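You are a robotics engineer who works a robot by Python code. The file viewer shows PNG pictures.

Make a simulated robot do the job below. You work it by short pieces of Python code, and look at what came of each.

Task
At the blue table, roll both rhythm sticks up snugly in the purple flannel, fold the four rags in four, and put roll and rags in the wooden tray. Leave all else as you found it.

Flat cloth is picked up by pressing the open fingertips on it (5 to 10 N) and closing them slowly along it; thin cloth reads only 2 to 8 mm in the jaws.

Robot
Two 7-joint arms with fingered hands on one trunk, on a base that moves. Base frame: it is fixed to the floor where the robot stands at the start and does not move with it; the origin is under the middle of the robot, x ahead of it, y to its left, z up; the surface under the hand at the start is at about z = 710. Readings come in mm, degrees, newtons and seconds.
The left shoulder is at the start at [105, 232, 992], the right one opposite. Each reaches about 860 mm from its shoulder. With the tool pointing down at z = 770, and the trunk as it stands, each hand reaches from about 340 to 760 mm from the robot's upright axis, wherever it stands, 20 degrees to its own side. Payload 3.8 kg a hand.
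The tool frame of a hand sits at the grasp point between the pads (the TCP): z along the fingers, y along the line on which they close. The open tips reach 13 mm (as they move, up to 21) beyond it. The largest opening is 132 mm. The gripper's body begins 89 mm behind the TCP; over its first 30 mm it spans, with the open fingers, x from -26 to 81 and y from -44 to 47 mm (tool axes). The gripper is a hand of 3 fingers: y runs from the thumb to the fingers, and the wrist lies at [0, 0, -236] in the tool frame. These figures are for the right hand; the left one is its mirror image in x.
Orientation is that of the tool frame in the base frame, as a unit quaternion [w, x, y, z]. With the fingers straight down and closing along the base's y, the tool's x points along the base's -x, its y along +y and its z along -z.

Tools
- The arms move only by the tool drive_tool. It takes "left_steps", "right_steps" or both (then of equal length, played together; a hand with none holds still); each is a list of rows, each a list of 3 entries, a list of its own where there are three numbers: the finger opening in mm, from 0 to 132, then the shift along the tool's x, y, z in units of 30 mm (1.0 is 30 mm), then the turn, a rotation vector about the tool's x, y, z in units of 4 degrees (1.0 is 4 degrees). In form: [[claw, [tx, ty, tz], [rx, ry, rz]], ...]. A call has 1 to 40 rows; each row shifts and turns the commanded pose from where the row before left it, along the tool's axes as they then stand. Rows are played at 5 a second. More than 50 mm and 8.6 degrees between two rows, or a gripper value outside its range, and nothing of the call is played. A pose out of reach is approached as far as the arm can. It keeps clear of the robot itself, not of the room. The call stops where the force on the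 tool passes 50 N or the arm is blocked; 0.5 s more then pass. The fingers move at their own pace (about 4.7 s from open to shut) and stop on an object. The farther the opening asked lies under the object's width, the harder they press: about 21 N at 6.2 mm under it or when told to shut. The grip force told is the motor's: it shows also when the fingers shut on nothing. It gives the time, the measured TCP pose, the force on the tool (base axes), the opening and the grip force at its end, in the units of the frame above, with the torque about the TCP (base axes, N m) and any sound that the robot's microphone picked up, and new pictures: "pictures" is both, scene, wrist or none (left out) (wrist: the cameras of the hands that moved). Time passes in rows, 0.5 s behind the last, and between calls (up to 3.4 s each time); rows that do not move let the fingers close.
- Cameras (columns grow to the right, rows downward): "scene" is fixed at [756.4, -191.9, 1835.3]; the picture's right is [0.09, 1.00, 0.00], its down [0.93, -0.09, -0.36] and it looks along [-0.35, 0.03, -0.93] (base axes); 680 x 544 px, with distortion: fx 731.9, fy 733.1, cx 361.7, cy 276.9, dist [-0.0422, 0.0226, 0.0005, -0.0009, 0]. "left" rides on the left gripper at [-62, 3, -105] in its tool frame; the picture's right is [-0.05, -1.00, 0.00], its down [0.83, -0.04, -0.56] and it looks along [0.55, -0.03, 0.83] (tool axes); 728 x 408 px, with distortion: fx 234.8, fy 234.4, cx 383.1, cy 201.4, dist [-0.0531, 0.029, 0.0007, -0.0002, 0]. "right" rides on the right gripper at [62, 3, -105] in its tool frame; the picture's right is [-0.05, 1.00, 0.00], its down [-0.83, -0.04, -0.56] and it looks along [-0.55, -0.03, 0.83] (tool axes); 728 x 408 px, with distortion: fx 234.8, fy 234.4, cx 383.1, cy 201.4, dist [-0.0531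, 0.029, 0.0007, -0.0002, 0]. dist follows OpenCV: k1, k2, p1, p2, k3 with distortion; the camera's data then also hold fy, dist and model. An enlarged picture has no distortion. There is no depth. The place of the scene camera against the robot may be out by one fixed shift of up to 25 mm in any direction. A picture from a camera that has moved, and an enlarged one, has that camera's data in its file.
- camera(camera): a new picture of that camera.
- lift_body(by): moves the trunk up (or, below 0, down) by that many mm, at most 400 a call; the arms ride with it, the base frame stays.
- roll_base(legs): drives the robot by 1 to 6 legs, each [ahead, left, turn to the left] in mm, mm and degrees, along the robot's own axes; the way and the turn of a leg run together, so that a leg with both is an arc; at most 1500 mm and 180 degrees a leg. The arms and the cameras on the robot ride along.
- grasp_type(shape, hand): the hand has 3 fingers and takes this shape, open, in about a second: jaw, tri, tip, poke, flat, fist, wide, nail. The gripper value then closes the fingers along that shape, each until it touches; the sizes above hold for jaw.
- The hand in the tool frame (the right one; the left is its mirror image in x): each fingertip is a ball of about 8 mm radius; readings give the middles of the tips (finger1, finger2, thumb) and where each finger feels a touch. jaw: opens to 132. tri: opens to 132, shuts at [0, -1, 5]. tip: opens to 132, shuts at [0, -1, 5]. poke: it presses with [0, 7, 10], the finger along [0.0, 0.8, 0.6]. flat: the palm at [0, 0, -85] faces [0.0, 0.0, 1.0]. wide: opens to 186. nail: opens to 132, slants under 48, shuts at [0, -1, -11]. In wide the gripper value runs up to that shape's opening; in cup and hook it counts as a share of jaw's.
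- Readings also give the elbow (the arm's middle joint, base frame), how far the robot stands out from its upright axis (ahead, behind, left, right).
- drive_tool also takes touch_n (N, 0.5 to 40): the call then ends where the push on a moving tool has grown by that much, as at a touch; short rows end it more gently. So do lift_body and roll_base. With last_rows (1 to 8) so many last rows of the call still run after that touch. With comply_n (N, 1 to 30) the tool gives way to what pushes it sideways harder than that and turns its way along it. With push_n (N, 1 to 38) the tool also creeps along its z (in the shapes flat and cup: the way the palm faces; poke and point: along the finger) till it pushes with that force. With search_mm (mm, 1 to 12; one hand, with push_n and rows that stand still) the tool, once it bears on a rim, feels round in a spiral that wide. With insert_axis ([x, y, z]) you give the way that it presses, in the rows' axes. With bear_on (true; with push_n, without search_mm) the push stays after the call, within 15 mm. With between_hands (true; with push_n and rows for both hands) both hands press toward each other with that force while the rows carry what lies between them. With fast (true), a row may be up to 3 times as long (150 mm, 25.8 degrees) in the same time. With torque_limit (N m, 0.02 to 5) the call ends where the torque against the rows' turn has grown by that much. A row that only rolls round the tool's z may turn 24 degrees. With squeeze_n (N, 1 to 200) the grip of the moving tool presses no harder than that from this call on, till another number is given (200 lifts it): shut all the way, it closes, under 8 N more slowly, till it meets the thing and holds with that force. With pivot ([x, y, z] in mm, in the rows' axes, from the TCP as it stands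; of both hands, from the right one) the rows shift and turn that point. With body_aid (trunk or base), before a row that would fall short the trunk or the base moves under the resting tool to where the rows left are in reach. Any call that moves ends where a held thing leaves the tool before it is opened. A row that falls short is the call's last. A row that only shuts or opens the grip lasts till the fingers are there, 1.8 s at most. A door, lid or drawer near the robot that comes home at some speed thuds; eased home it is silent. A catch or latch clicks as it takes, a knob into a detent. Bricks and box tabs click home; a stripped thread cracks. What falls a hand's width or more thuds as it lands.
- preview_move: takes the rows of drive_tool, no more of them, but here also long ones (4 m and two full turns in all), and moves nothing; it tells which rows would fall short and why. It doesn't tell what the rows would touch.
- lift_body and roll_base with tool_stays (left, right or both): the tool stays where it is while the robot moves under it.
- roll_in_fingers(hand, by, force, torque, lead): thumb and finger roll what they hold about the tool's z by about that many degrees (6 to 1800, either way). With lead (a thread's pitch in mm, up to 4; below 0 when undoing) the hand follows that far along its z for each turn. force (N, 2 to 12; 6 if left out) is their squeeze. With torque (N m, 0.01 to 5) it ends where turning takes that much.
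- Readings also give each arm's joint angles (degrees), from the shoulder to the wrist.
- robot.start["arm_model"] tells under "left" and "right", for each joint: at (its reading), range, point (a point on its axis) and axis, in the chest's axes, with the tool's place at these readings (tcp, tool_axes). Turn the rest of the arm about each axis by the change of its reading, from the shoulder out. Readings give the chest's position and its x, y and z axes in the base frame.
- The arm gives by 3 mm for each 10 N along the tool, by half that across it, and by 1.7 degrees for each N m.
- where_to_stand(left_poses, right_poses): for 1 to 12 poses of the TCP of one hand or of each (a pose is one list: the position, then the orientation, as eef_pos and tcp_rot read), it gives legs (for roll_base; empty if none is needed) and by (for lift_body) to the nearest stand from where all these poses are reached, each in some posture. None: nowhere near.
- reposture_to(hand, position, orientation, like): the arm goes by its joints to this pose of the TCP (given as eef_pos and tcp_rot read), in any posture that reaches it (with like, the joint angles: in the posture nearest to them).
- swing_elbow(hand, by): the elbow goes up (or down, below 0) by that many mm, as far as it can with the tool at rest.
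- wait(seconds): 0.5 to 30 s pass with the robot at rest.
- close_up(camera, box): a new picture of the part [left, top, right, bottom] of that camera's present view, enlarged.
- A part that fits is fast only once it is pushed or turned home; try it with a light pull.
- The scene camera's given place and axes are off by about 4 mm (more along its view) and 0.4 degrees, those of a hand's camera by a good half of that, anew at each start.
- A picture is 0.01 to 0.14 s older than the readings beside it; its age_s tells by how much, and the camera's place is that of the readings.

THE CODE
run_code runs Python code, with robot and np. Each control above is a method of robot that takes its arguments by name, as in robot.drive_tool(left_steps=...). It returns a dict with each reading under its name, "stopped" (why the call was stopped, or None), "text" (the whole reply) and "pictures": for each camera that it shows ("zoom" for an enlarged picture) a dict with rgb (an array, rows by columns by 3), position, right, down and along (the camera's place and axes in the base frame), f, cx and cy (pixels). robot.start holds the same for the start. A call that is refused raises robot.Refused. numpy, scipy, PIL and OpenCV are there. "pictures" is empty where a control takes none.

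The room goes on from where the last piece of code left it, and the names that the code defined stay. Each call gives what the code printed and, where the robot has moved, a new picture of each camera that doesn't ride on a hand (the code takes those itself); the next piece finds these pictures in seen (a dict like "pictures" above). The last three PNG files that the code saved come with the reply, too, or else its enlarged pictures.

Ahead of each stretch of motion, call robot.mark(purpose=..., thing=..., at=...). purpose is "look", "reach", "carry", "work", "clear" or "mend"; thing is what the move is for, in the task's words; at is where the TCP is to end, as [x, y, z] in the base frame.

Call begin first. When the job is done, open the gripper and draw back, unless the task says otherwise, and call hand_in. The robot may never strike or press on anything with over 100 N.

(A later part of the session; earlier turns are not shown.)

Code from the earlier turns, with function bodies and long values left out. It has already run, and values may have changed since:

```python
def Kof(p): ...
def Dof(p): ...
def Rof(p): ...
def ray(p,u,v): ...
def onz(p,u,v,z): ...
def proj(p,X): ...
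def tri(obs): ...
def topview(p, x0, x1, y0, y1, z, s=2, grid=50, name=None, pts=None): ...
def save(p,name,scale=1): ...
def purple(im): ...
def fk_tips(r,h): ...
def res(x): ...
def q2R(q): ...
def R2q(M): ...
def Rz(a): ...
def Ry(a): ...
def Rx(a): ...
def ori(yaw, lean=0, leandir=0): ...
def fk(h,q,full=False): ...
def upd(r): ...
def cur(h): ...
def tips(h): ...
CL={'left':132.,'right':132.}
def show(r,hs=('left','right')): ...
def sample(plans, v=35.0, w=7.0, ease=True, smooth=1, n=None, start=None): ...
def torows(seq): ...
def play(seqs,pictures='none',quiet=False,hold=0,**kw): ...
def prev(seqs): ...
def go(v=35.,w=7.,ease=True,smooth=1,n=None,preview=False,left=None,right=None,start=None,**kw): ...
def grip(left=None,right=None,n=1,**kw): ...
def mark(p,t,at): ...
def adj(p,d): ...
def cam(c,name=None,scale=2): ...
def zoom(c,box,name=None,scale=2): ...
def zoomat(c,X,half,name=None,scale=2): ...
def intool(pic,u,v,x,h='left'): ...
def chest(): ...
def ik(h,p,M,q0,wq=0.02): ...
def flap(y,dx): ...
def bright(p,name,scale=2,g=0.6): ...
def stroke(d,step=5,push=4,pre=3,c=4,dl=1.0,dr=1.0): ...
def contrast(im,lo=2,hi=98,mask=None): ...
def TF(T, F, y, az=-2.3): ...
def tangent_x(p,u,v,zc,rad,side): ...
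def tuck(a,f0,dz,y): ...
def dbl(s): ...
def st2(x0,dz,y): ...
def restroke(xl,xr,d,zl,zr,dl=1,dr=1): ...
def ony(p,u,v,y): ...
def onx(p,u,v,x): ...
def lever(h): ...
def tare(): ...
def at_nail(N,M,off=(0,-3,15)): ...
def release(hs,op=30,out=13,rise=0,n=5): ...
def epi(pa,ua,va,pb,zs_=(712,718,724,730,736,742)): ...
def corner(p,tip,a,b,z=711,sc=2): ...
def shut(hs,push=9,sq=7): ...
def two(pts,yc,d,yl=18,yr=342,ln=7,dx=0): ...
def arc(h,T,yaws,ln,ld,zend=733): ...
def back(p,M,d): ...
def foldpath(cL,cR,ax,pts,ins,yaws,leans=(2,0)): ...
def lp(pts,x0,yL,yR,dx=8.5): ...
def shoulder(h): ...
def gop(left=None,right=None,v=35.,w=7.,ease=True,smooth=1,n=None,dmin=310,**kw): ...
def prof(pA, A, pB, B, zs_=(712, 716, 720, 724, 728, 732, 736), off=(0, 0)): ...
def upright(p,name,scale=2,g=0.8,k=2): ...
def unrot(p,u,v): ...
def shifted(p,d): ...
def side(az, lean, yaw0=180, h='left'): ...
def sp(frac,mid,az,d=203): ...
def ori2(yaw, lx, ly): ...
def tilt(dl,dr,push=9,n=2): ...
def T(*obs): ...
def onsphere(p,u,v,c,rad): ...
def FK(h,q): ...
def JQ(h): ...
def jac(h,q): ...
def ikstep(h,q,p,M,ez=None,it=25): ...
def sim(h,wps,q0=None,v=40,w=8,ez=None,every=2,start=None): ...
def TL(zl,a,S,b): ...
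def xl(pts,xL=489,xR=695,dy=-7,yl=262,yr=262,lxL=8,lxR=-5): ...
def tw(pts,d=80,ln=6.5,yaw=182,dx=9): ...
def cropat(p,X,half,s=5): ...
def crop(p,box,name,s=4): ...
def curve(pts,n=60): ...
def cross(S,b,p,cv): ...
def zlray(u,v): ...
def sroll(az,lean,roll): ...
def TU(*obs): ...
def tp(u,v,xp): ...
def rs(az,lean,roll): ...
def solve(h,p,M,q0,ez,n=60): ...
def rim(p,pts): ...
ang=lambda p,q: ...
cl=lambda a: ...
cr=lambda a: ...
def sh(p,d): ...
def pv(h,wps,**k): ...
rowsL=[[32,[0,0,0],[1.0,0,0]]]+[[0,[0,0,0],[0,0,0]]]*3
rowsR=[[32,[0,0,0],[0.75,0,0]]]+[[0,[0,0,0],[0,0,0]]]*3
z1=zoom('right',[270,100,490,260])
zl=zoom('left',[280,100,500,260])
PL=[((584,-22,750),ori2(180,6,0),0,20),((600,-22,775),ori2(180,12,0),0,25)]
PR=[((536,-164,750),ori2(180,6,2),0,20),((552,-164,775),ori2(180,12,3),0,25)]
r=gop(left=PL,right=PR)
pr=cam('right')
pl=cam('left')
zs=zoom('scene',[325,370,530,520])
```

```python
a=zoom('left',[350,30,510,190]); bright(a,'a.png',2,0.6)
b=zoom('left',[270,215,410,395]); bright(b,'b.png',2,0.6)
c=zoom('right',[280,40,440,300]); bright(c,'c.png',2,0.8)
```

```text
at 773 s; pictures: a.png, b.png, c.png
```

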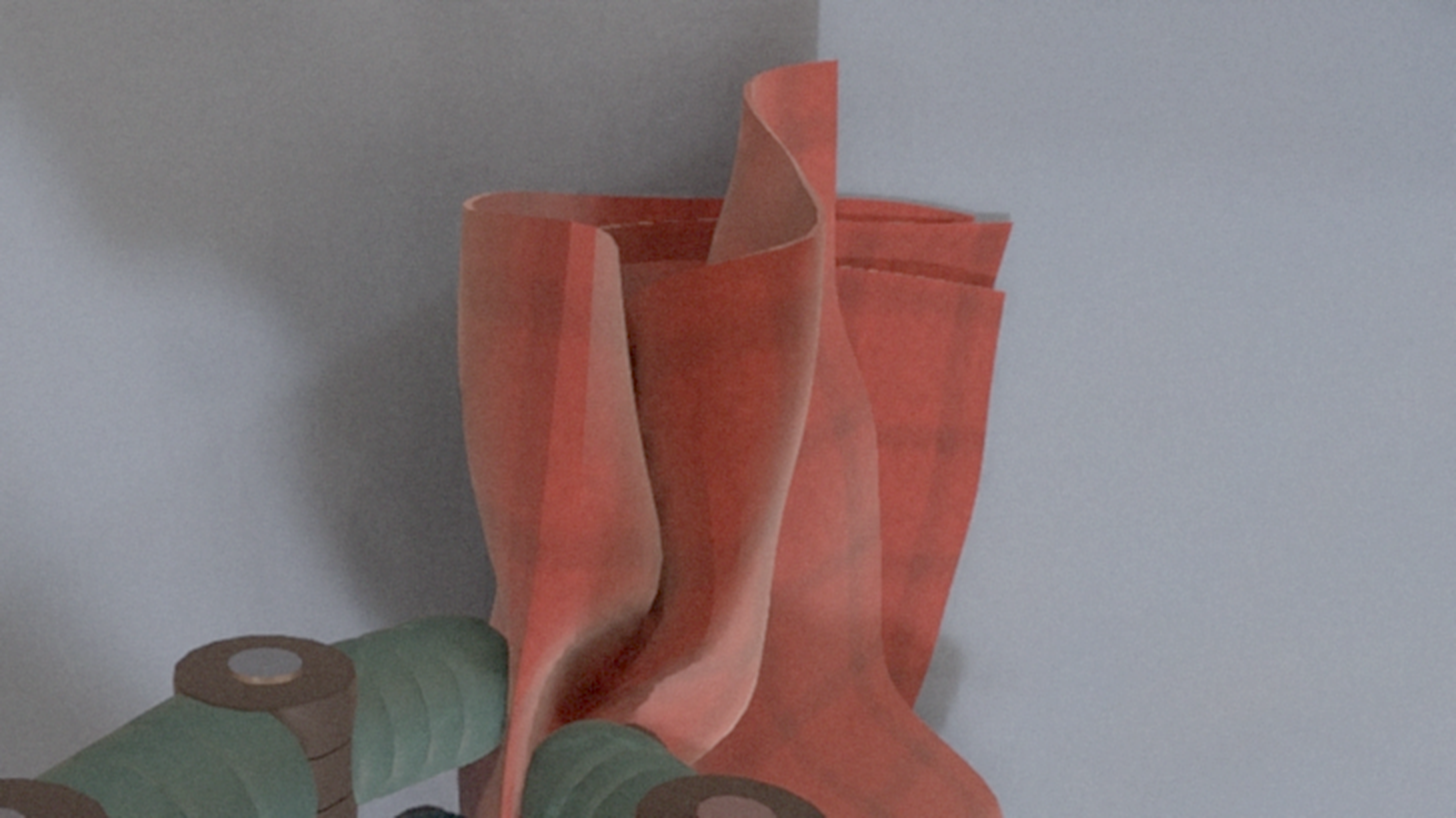

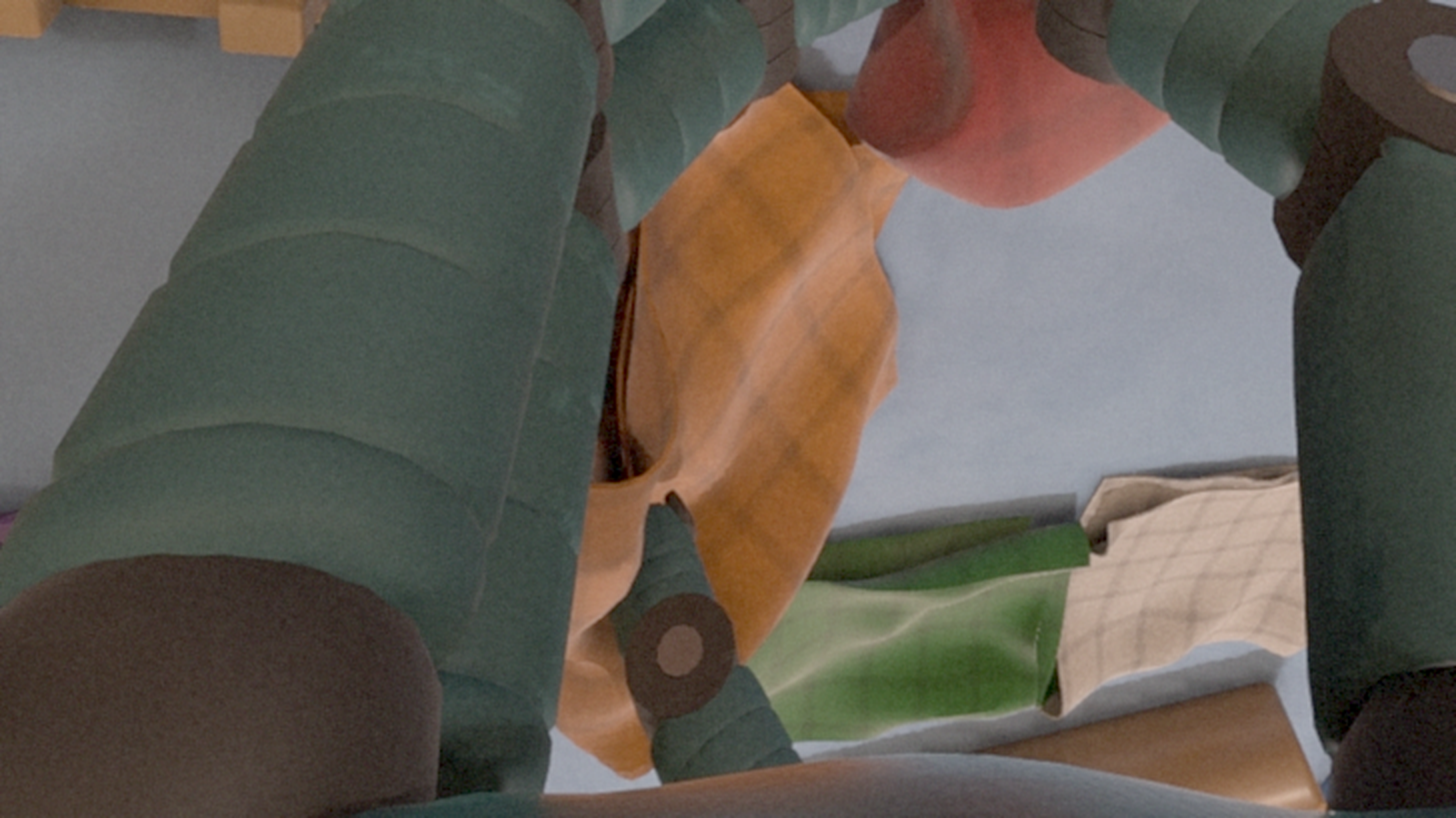

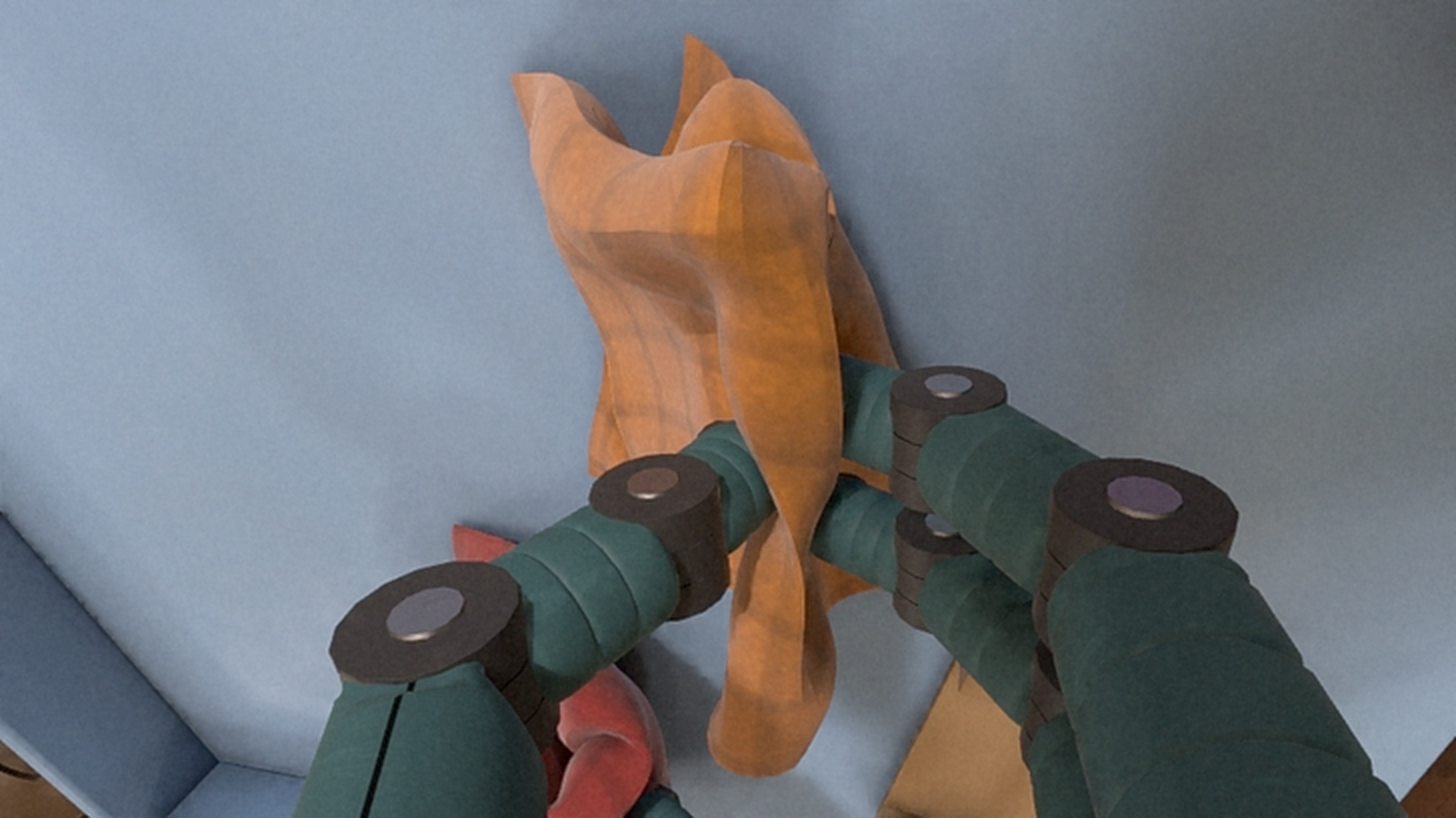

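```python
mark('mend','red rag, inner layer not in the pinch',[580,-22,727])
r=gop(left=[((586,-22,752),ori2(180,7,0),0,20),((579,-22,728),ori2(180,0,0),0,15)])
r=grip(0,None,n=2,push_n=3)
r=grip(34,None,n=2,push_n=3)
pl=cam('left'); bright(pl,'l.png',2,0.7)
zs=zoom('scene',[325,370,530,520]); bright(zs,'zs.png',2,0.6)
```

```text
t 774.2 stopped: None
  left [579.1 -21.5 727.4] yaw 179.8 z [ 0.    0.01 -1.  ] F [0.2, -0.1, 0.2] gap 0.0 gf 11.7 q [78, 80, -83, 115, 76, -63, -124]
  | left joints allow a turn about the tool's z of: [50.0, -300.0]
  | stops so far: 2
t 774.9 stopped: None
  left [578.7 -21.5 725.5] yaw 179.8 z [ 0.    0.01 -1.  ] F [0.3, 0.1, 0.4] gap 0.0 gf 12.0 q [77, 80, -83, 115, 76, -63, -124]
  | left_mean force: [0.21, -0.03, 0.17]
  | right_mean force: [-0.1, -0.38, 0.12]
  | left joints allow a turn about the tool's z of: [50.0, -300.0]
  | stops so far: 2
t 776.2 stopped: None
  left [579.  -21.6 724.5] yaw 179.8 z [ 0.    0.01 -1.  ] F [0.5, 0.1, 0.1] gap 34.2 gf 0.1 q [77, 80, -83, 114, 76, -63, -124]
  | left_mean force: [0.42, 0.04, -0.08]
  | right_mean force: [-0.1, -0.38, 0.12]
  | left joints allow a turn about the tool's z of: [50.0, -300.0]
  | stops so far: 2
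at 776 s; pictures: scene, l.png, zs.png
```

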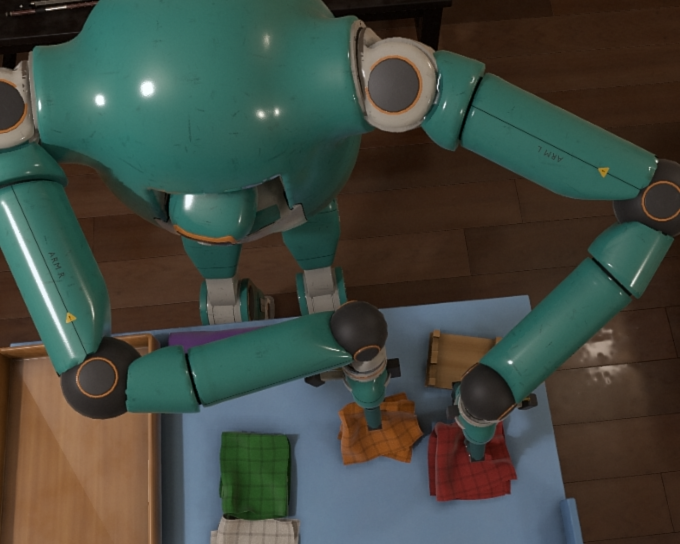

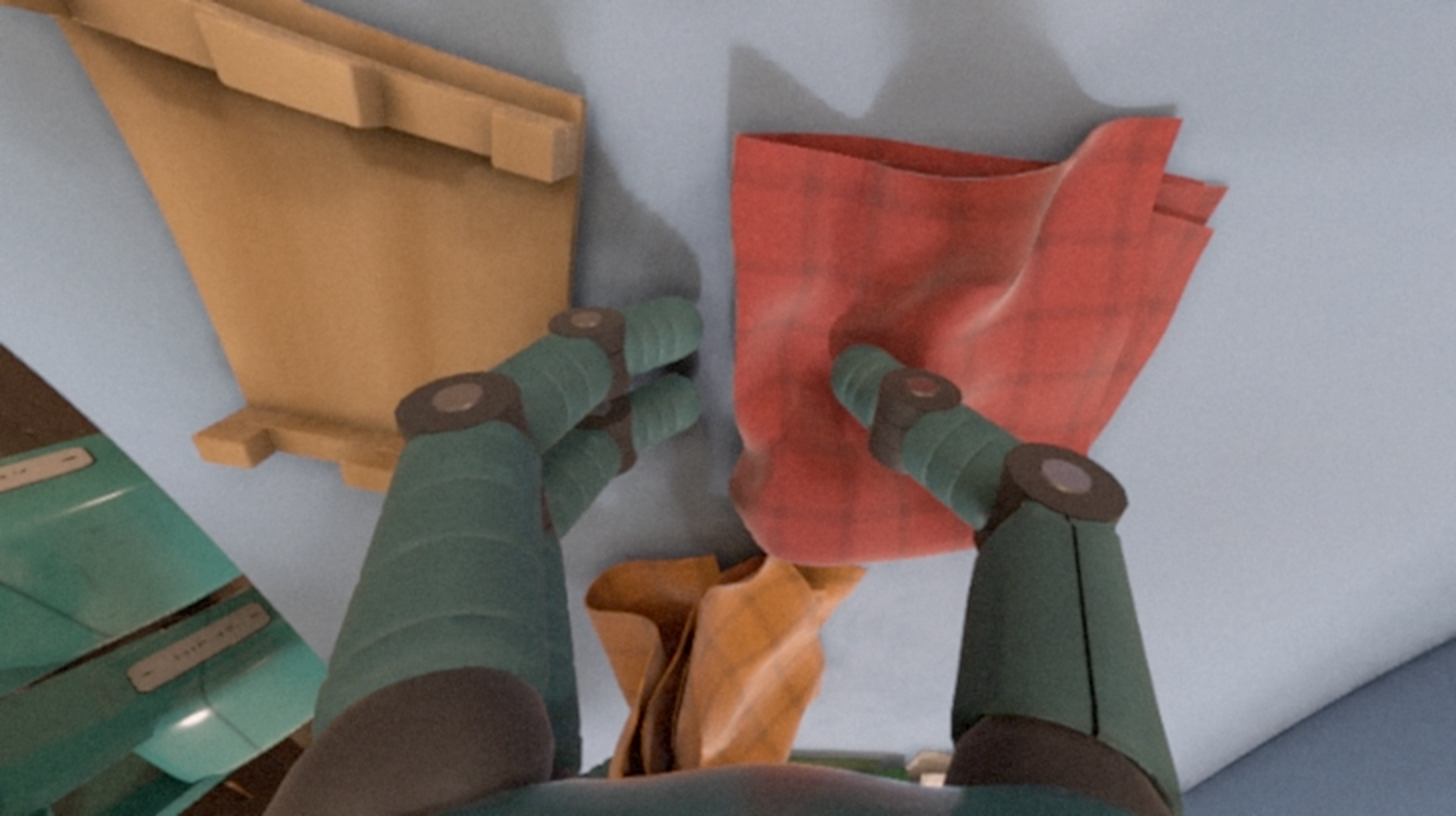

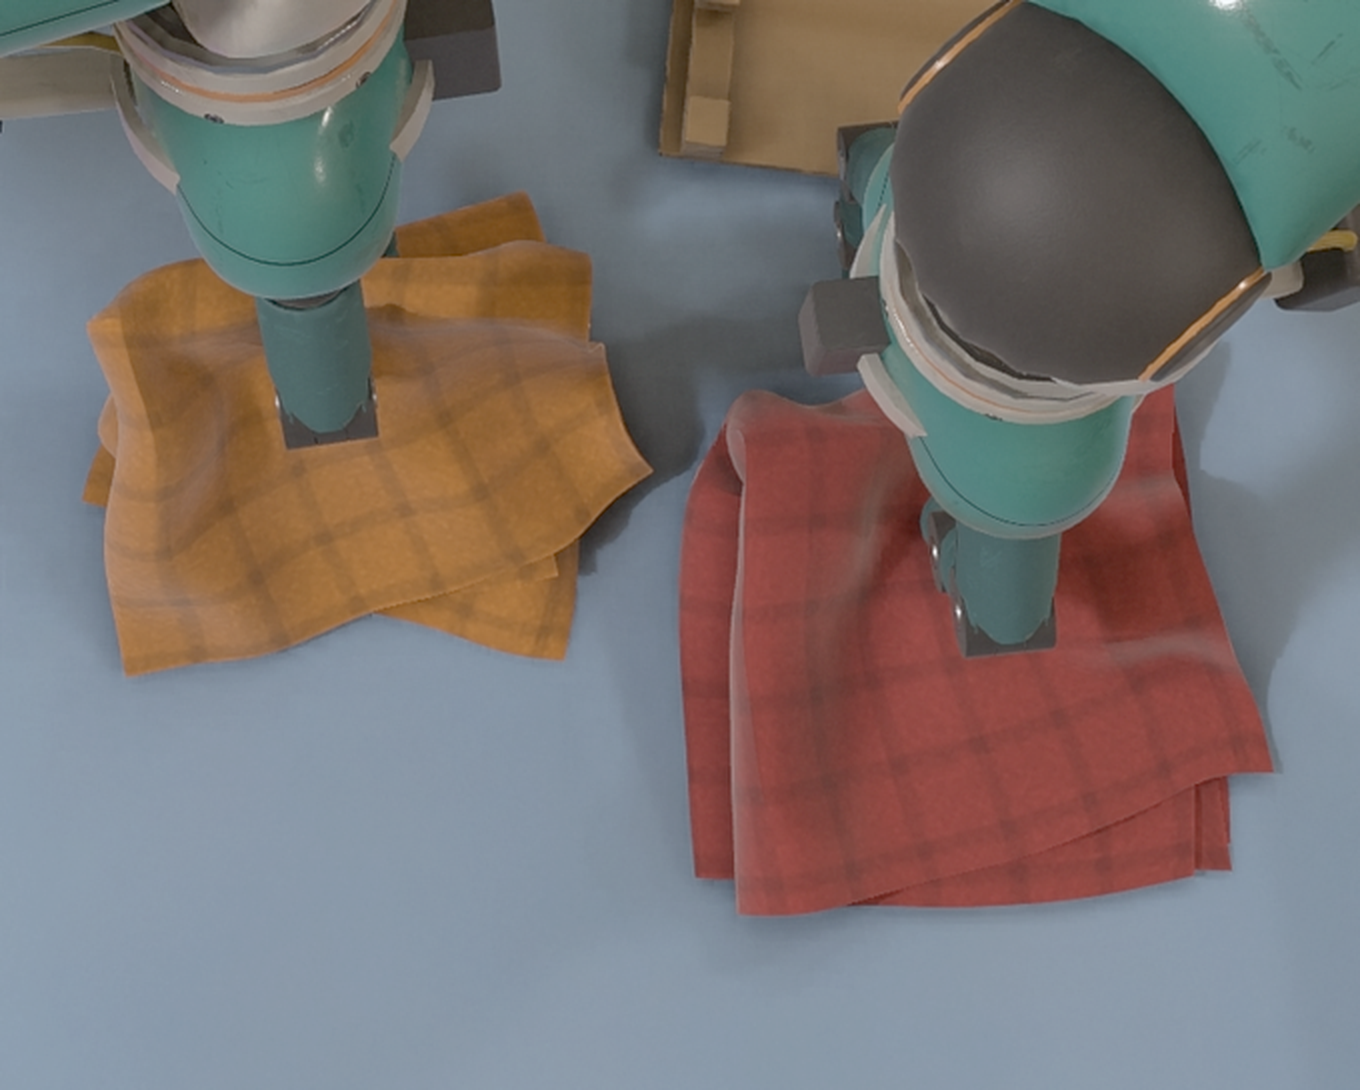

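```python
b=zoom('left',[270,260,450,400]); bright(b,'b.png',2,0.55)
for (u,v) in [(588,600),(718,560),(865,570),(775,555)]:
    print(onz(pl,u/2,v/2,711).round(), onz(pl,u/2,v/2,720).round())
print(onz(zs,525/2,195/2,715).round(),onz(zs,85/2,497/2,712).round(),onz(zs,565/2,660/2,712).round(),onz(zs,125/2,675/2,715).round(),onz(zs,650/2,470/2,735).round())
```

```text
[ 510. -142.  711.] [ 515. -128.  720.]
[ 565. -112.  711.] [ 566. -101.  720.]
[ 624. -116.  711.] [ 620. -104.  720.]
[ 587. -108.  711.] [586. -97. 720.]
[ 518. -109.  715.] [ 576. -218.  712.] [ 624. -113.  712.] [ 617. -213.  715.] [587. -90. 735.]
at 776 s; pictures: b.png
```

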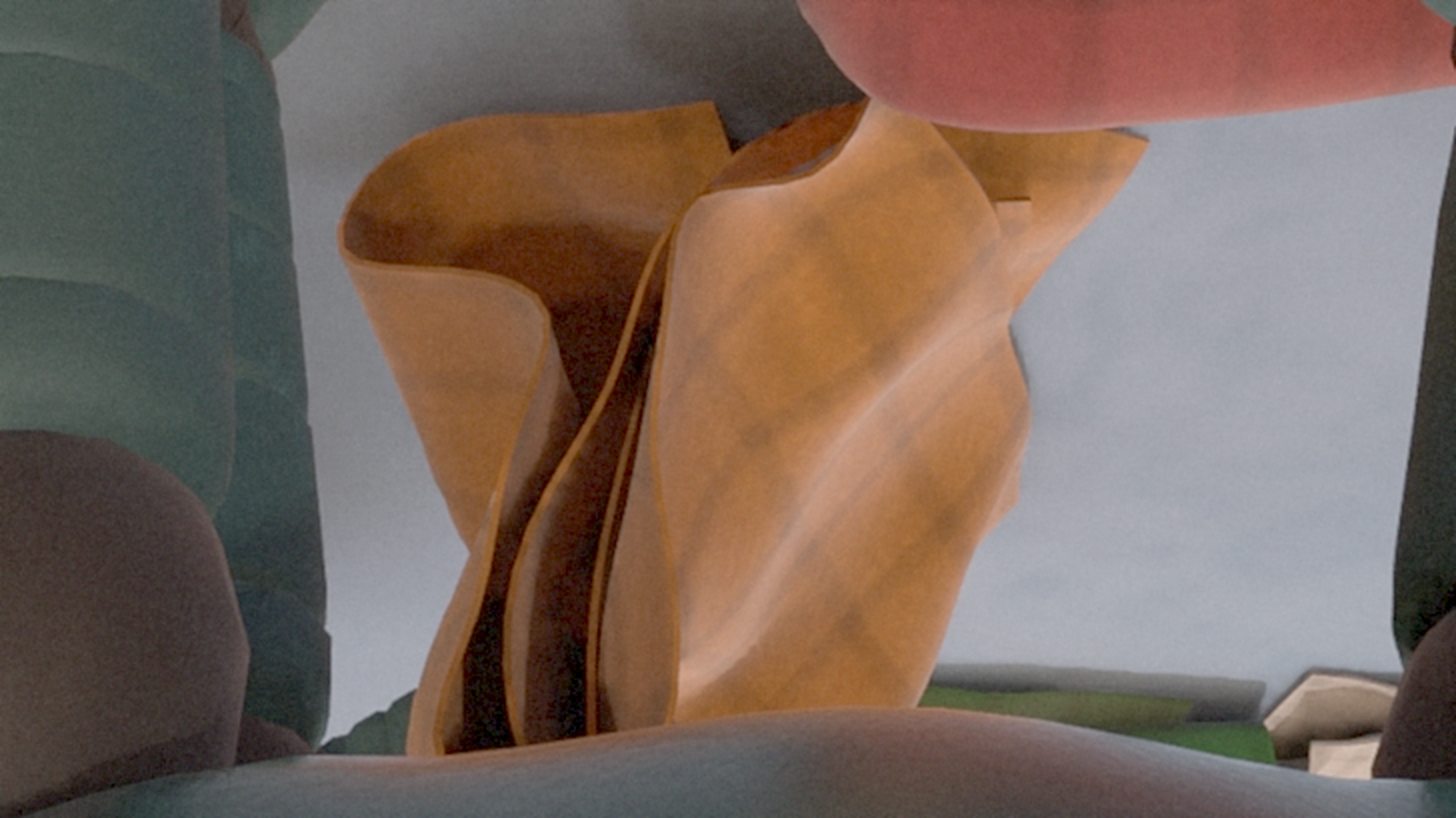

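```python
mark('mend','red rag, pinch all layers',[597,-22,725])
rows=[[34,[0,0,0],[0.6,0,0]]]+[[34,[0,0,0],[0,0,0]]]*3
r=upd(robot.drive_tool(left_steps=rows,push_n=6,squeeze_n=12)); show(r,['left']); print(lever('left'))
rows=[[0,[0,-2.9/30,0],[0,0,0]]]*6+[[0,[0,0,0],[0,0,0]]]*3
r=upd(robot.drive_tool(left_steps=rows,push_n=6,squeeze_n=12)); CL['left']=0; show(r,['left'])
zl=zoom('left',[280,40,600,280]); bright(zl,'zl.png',2,0.6)
zs=zoom('scene',[400,390,540,520]); bright(zs,'zs.png',2,0.6)
```

```text
t 777.5 stopped: None
  left [578.8 -21.8 724.3] yaw 179.8 z [ 0.04 -0.   -1.  ] F [-0.3, 0.5, 6.3] gap 33.8 gf 0.1 q [76, 81, -83, 116, 73, -61, -122]
  | left_mean force: [-0.47, 0.45, 7.05]
  | left_touch: [[-9.2, 23.8, 14.3], [13.8, 23.7, 14.5], -]
  | right_mean force: [-0.12, -0.39, 0.06]
  | left joints allow a turn about the tool's z of: [50.0, -300.0]
  | stops so far: 2
Fz 6.3 lever y 22 x 8
t 779.8 stopped: None
  left [595.4 -21.5 724.8] yaw 179.8 z [ 0.04 -0.   -1.  ] F [-0.2, -0.1, 3.8] gap 0.0 gf 11.8 q [77, 79, -82, 113, 74, -62, -124]
  | left_mean force: [-1.72, -0.16, 5.91]
  | left_touch: [-, [15.2, 6.1, 15.8], -]
  | right_mean force: [-0.19, -0.35, 0.07]
  | left joints allow a turn about the tool's z of: [50.0, -300.0]
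  | stops so far: 2
at 780 s; pictures: scene, zl.png, zs.png
```

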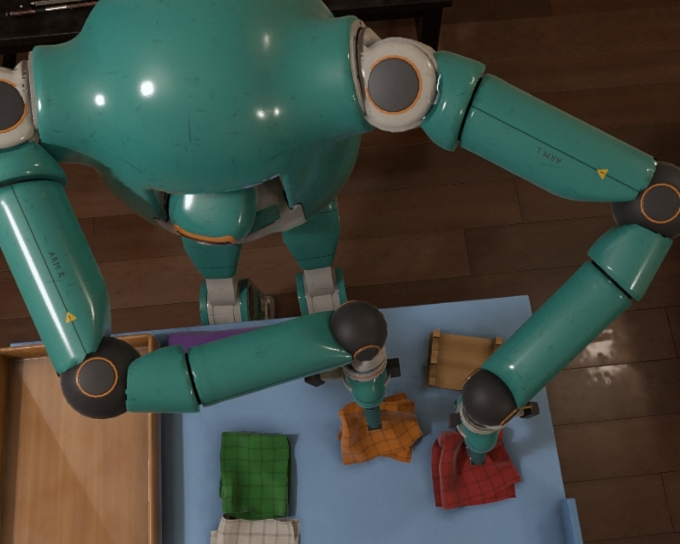

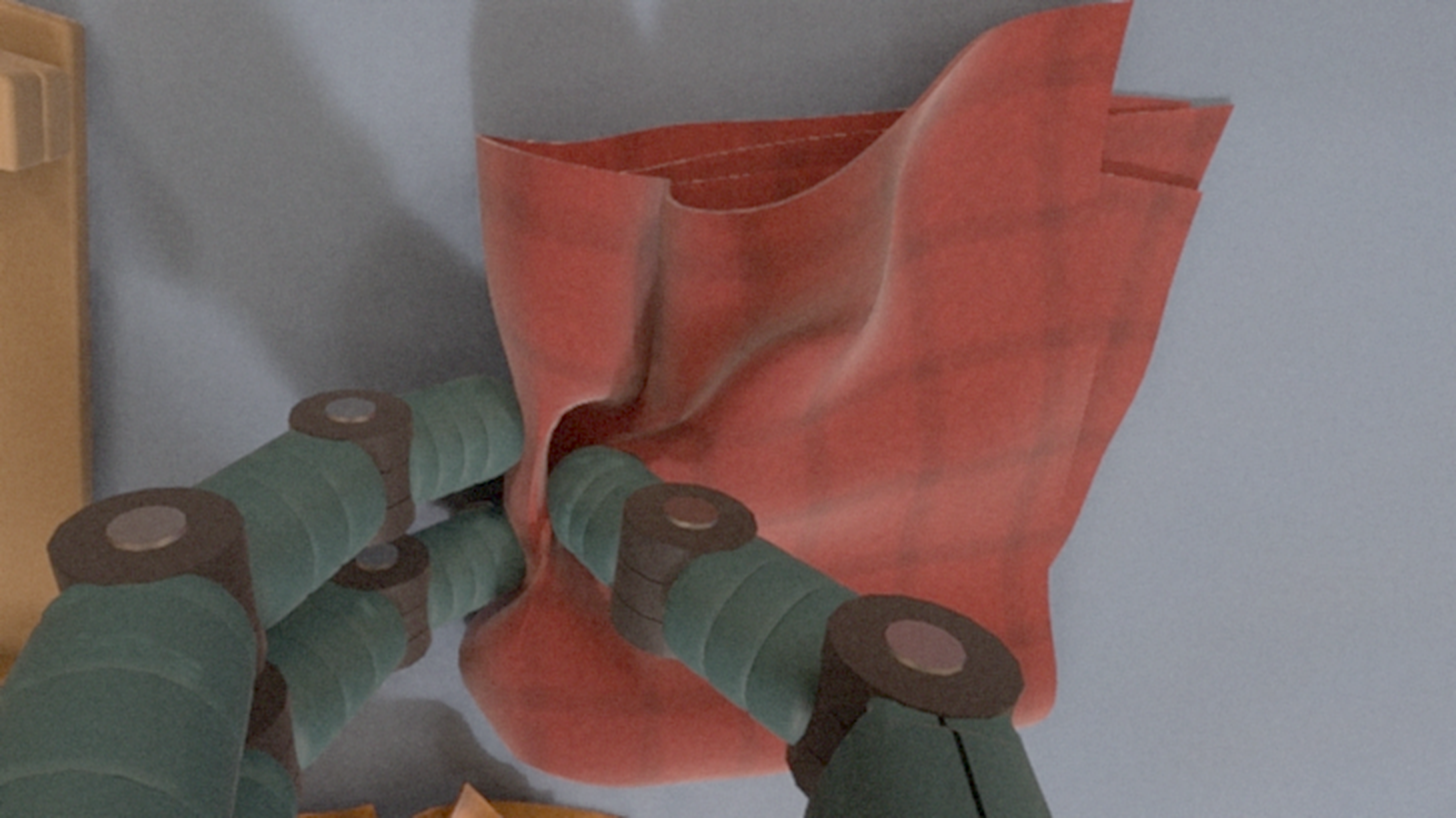

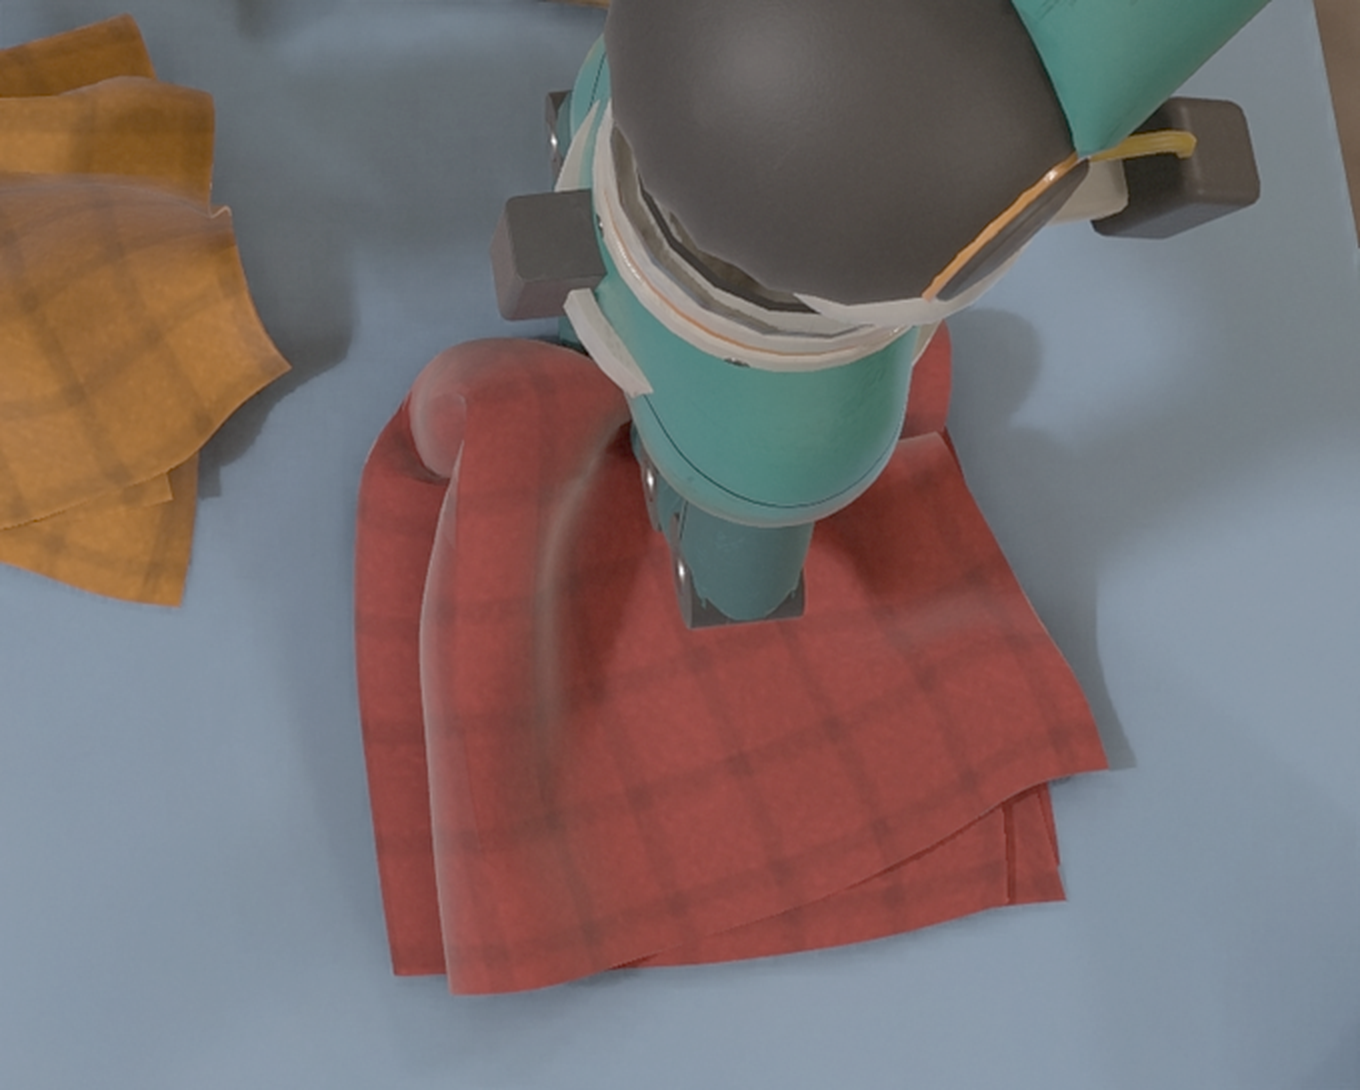

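```python
mark('carry','red rag',[603,-22,757])
r=gop(left=[((603,-22,757),ori2(180,8,0),0,20)])
zl=zoom('left',[320,30,560,230]); bright(zl,'zl.png',2,0.6)
c=zoom('right',[250,190,400,350]); bright(c,'c.png',2,0.7)
```

```text
t 781.3 stopped: None
  left [603.3 -21.8 754.4] yaw 179.9 z [ 0.14  0.   -0.99] F [0.4, -0.3, -0.5] gap 0.0 gf 12.7 q [78, 83, -80, 118, 70, -61, -120]
  | left joints allow a turn about the tool's z of: [50.0, -300.0]
  | stops so far: 2
  err left [ 0.3  0.2 -2.6] 0.2
at 781 s; pictures: scene, zl.png, c.png
```

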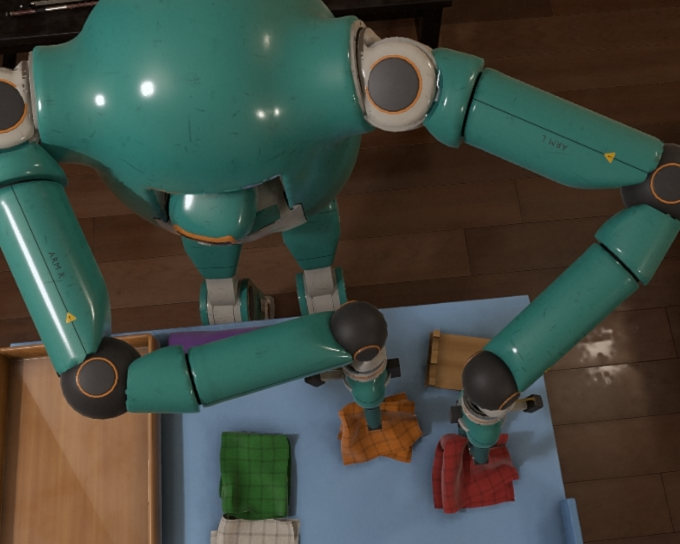

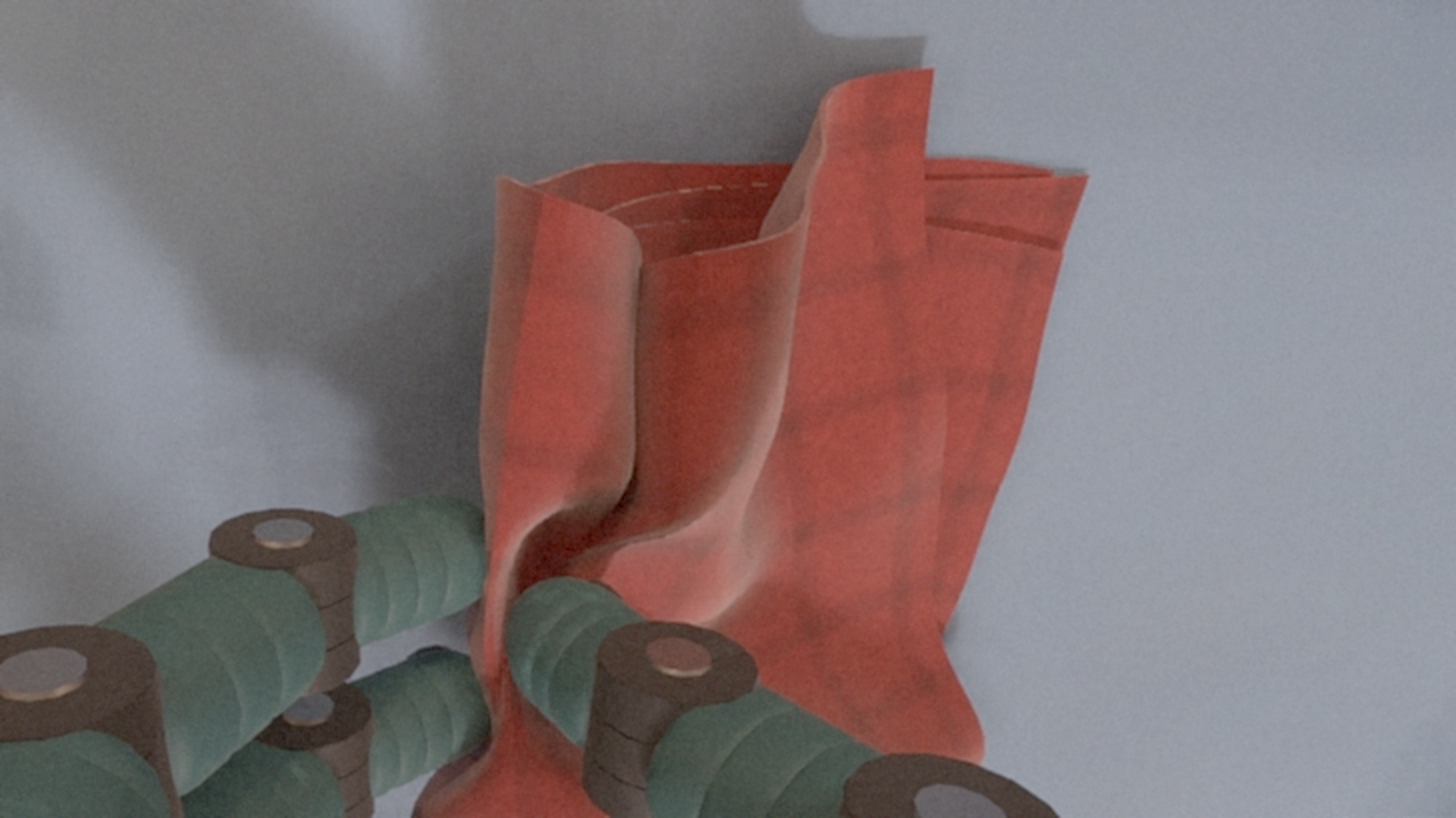

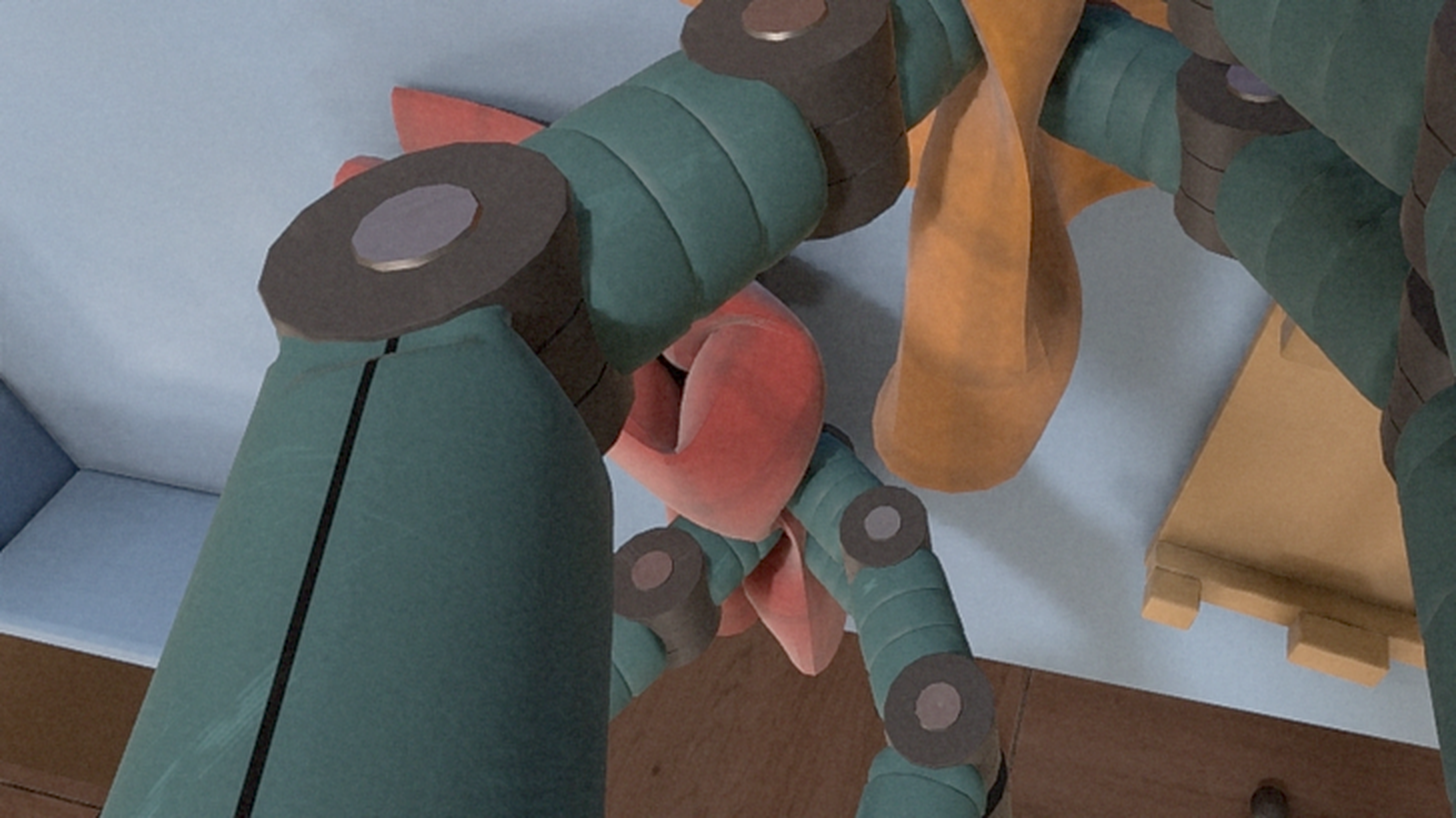

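```python
mark('carry','red and orange rags',[630,-22,800])
r=gop(left=[((630,-22,800),ori2(180,14,0),0,25)],right=[((572,-164,803),ori2(180,14,3),0,25)])
zl=zoom('left',[320,30,560,230]); bright(zl,'zl.png',2,0.6)
pl=cam('left'); bright(pl,'l.png',2,0.7)
zs=zoom('scene',[325,380,545,544]); bright(zs,'zs.png',2,0.6)
```

```text
t 782.6 stopped: None
  left [630.5 -22.2 800.3] yaw 179.9 z [ 0.24 -0.   -0.97] F [0.3, 0.0, -0.3] gap 0.0 gf 11.9 q [81, 86, -77, 121, 70, -62, -119]
  right [ 571.5 -164.2  803.5] yaw 179.8 z [ 0.24  0.05 -0.97] F [-0.3, -0.3, 0.1] gap 0.0 gf 12.2 q [102, 9, -79, 88, -116, 86, 101]
  | left joints allow a turn about the tool's z of: [50.0, -320.0]
  | right joints allow a turn about the tool's z of: [100.0, -280.0]
  | stops so far: 2
at 783 s; pictures: scene, zl.png, l.png, zs.png
```

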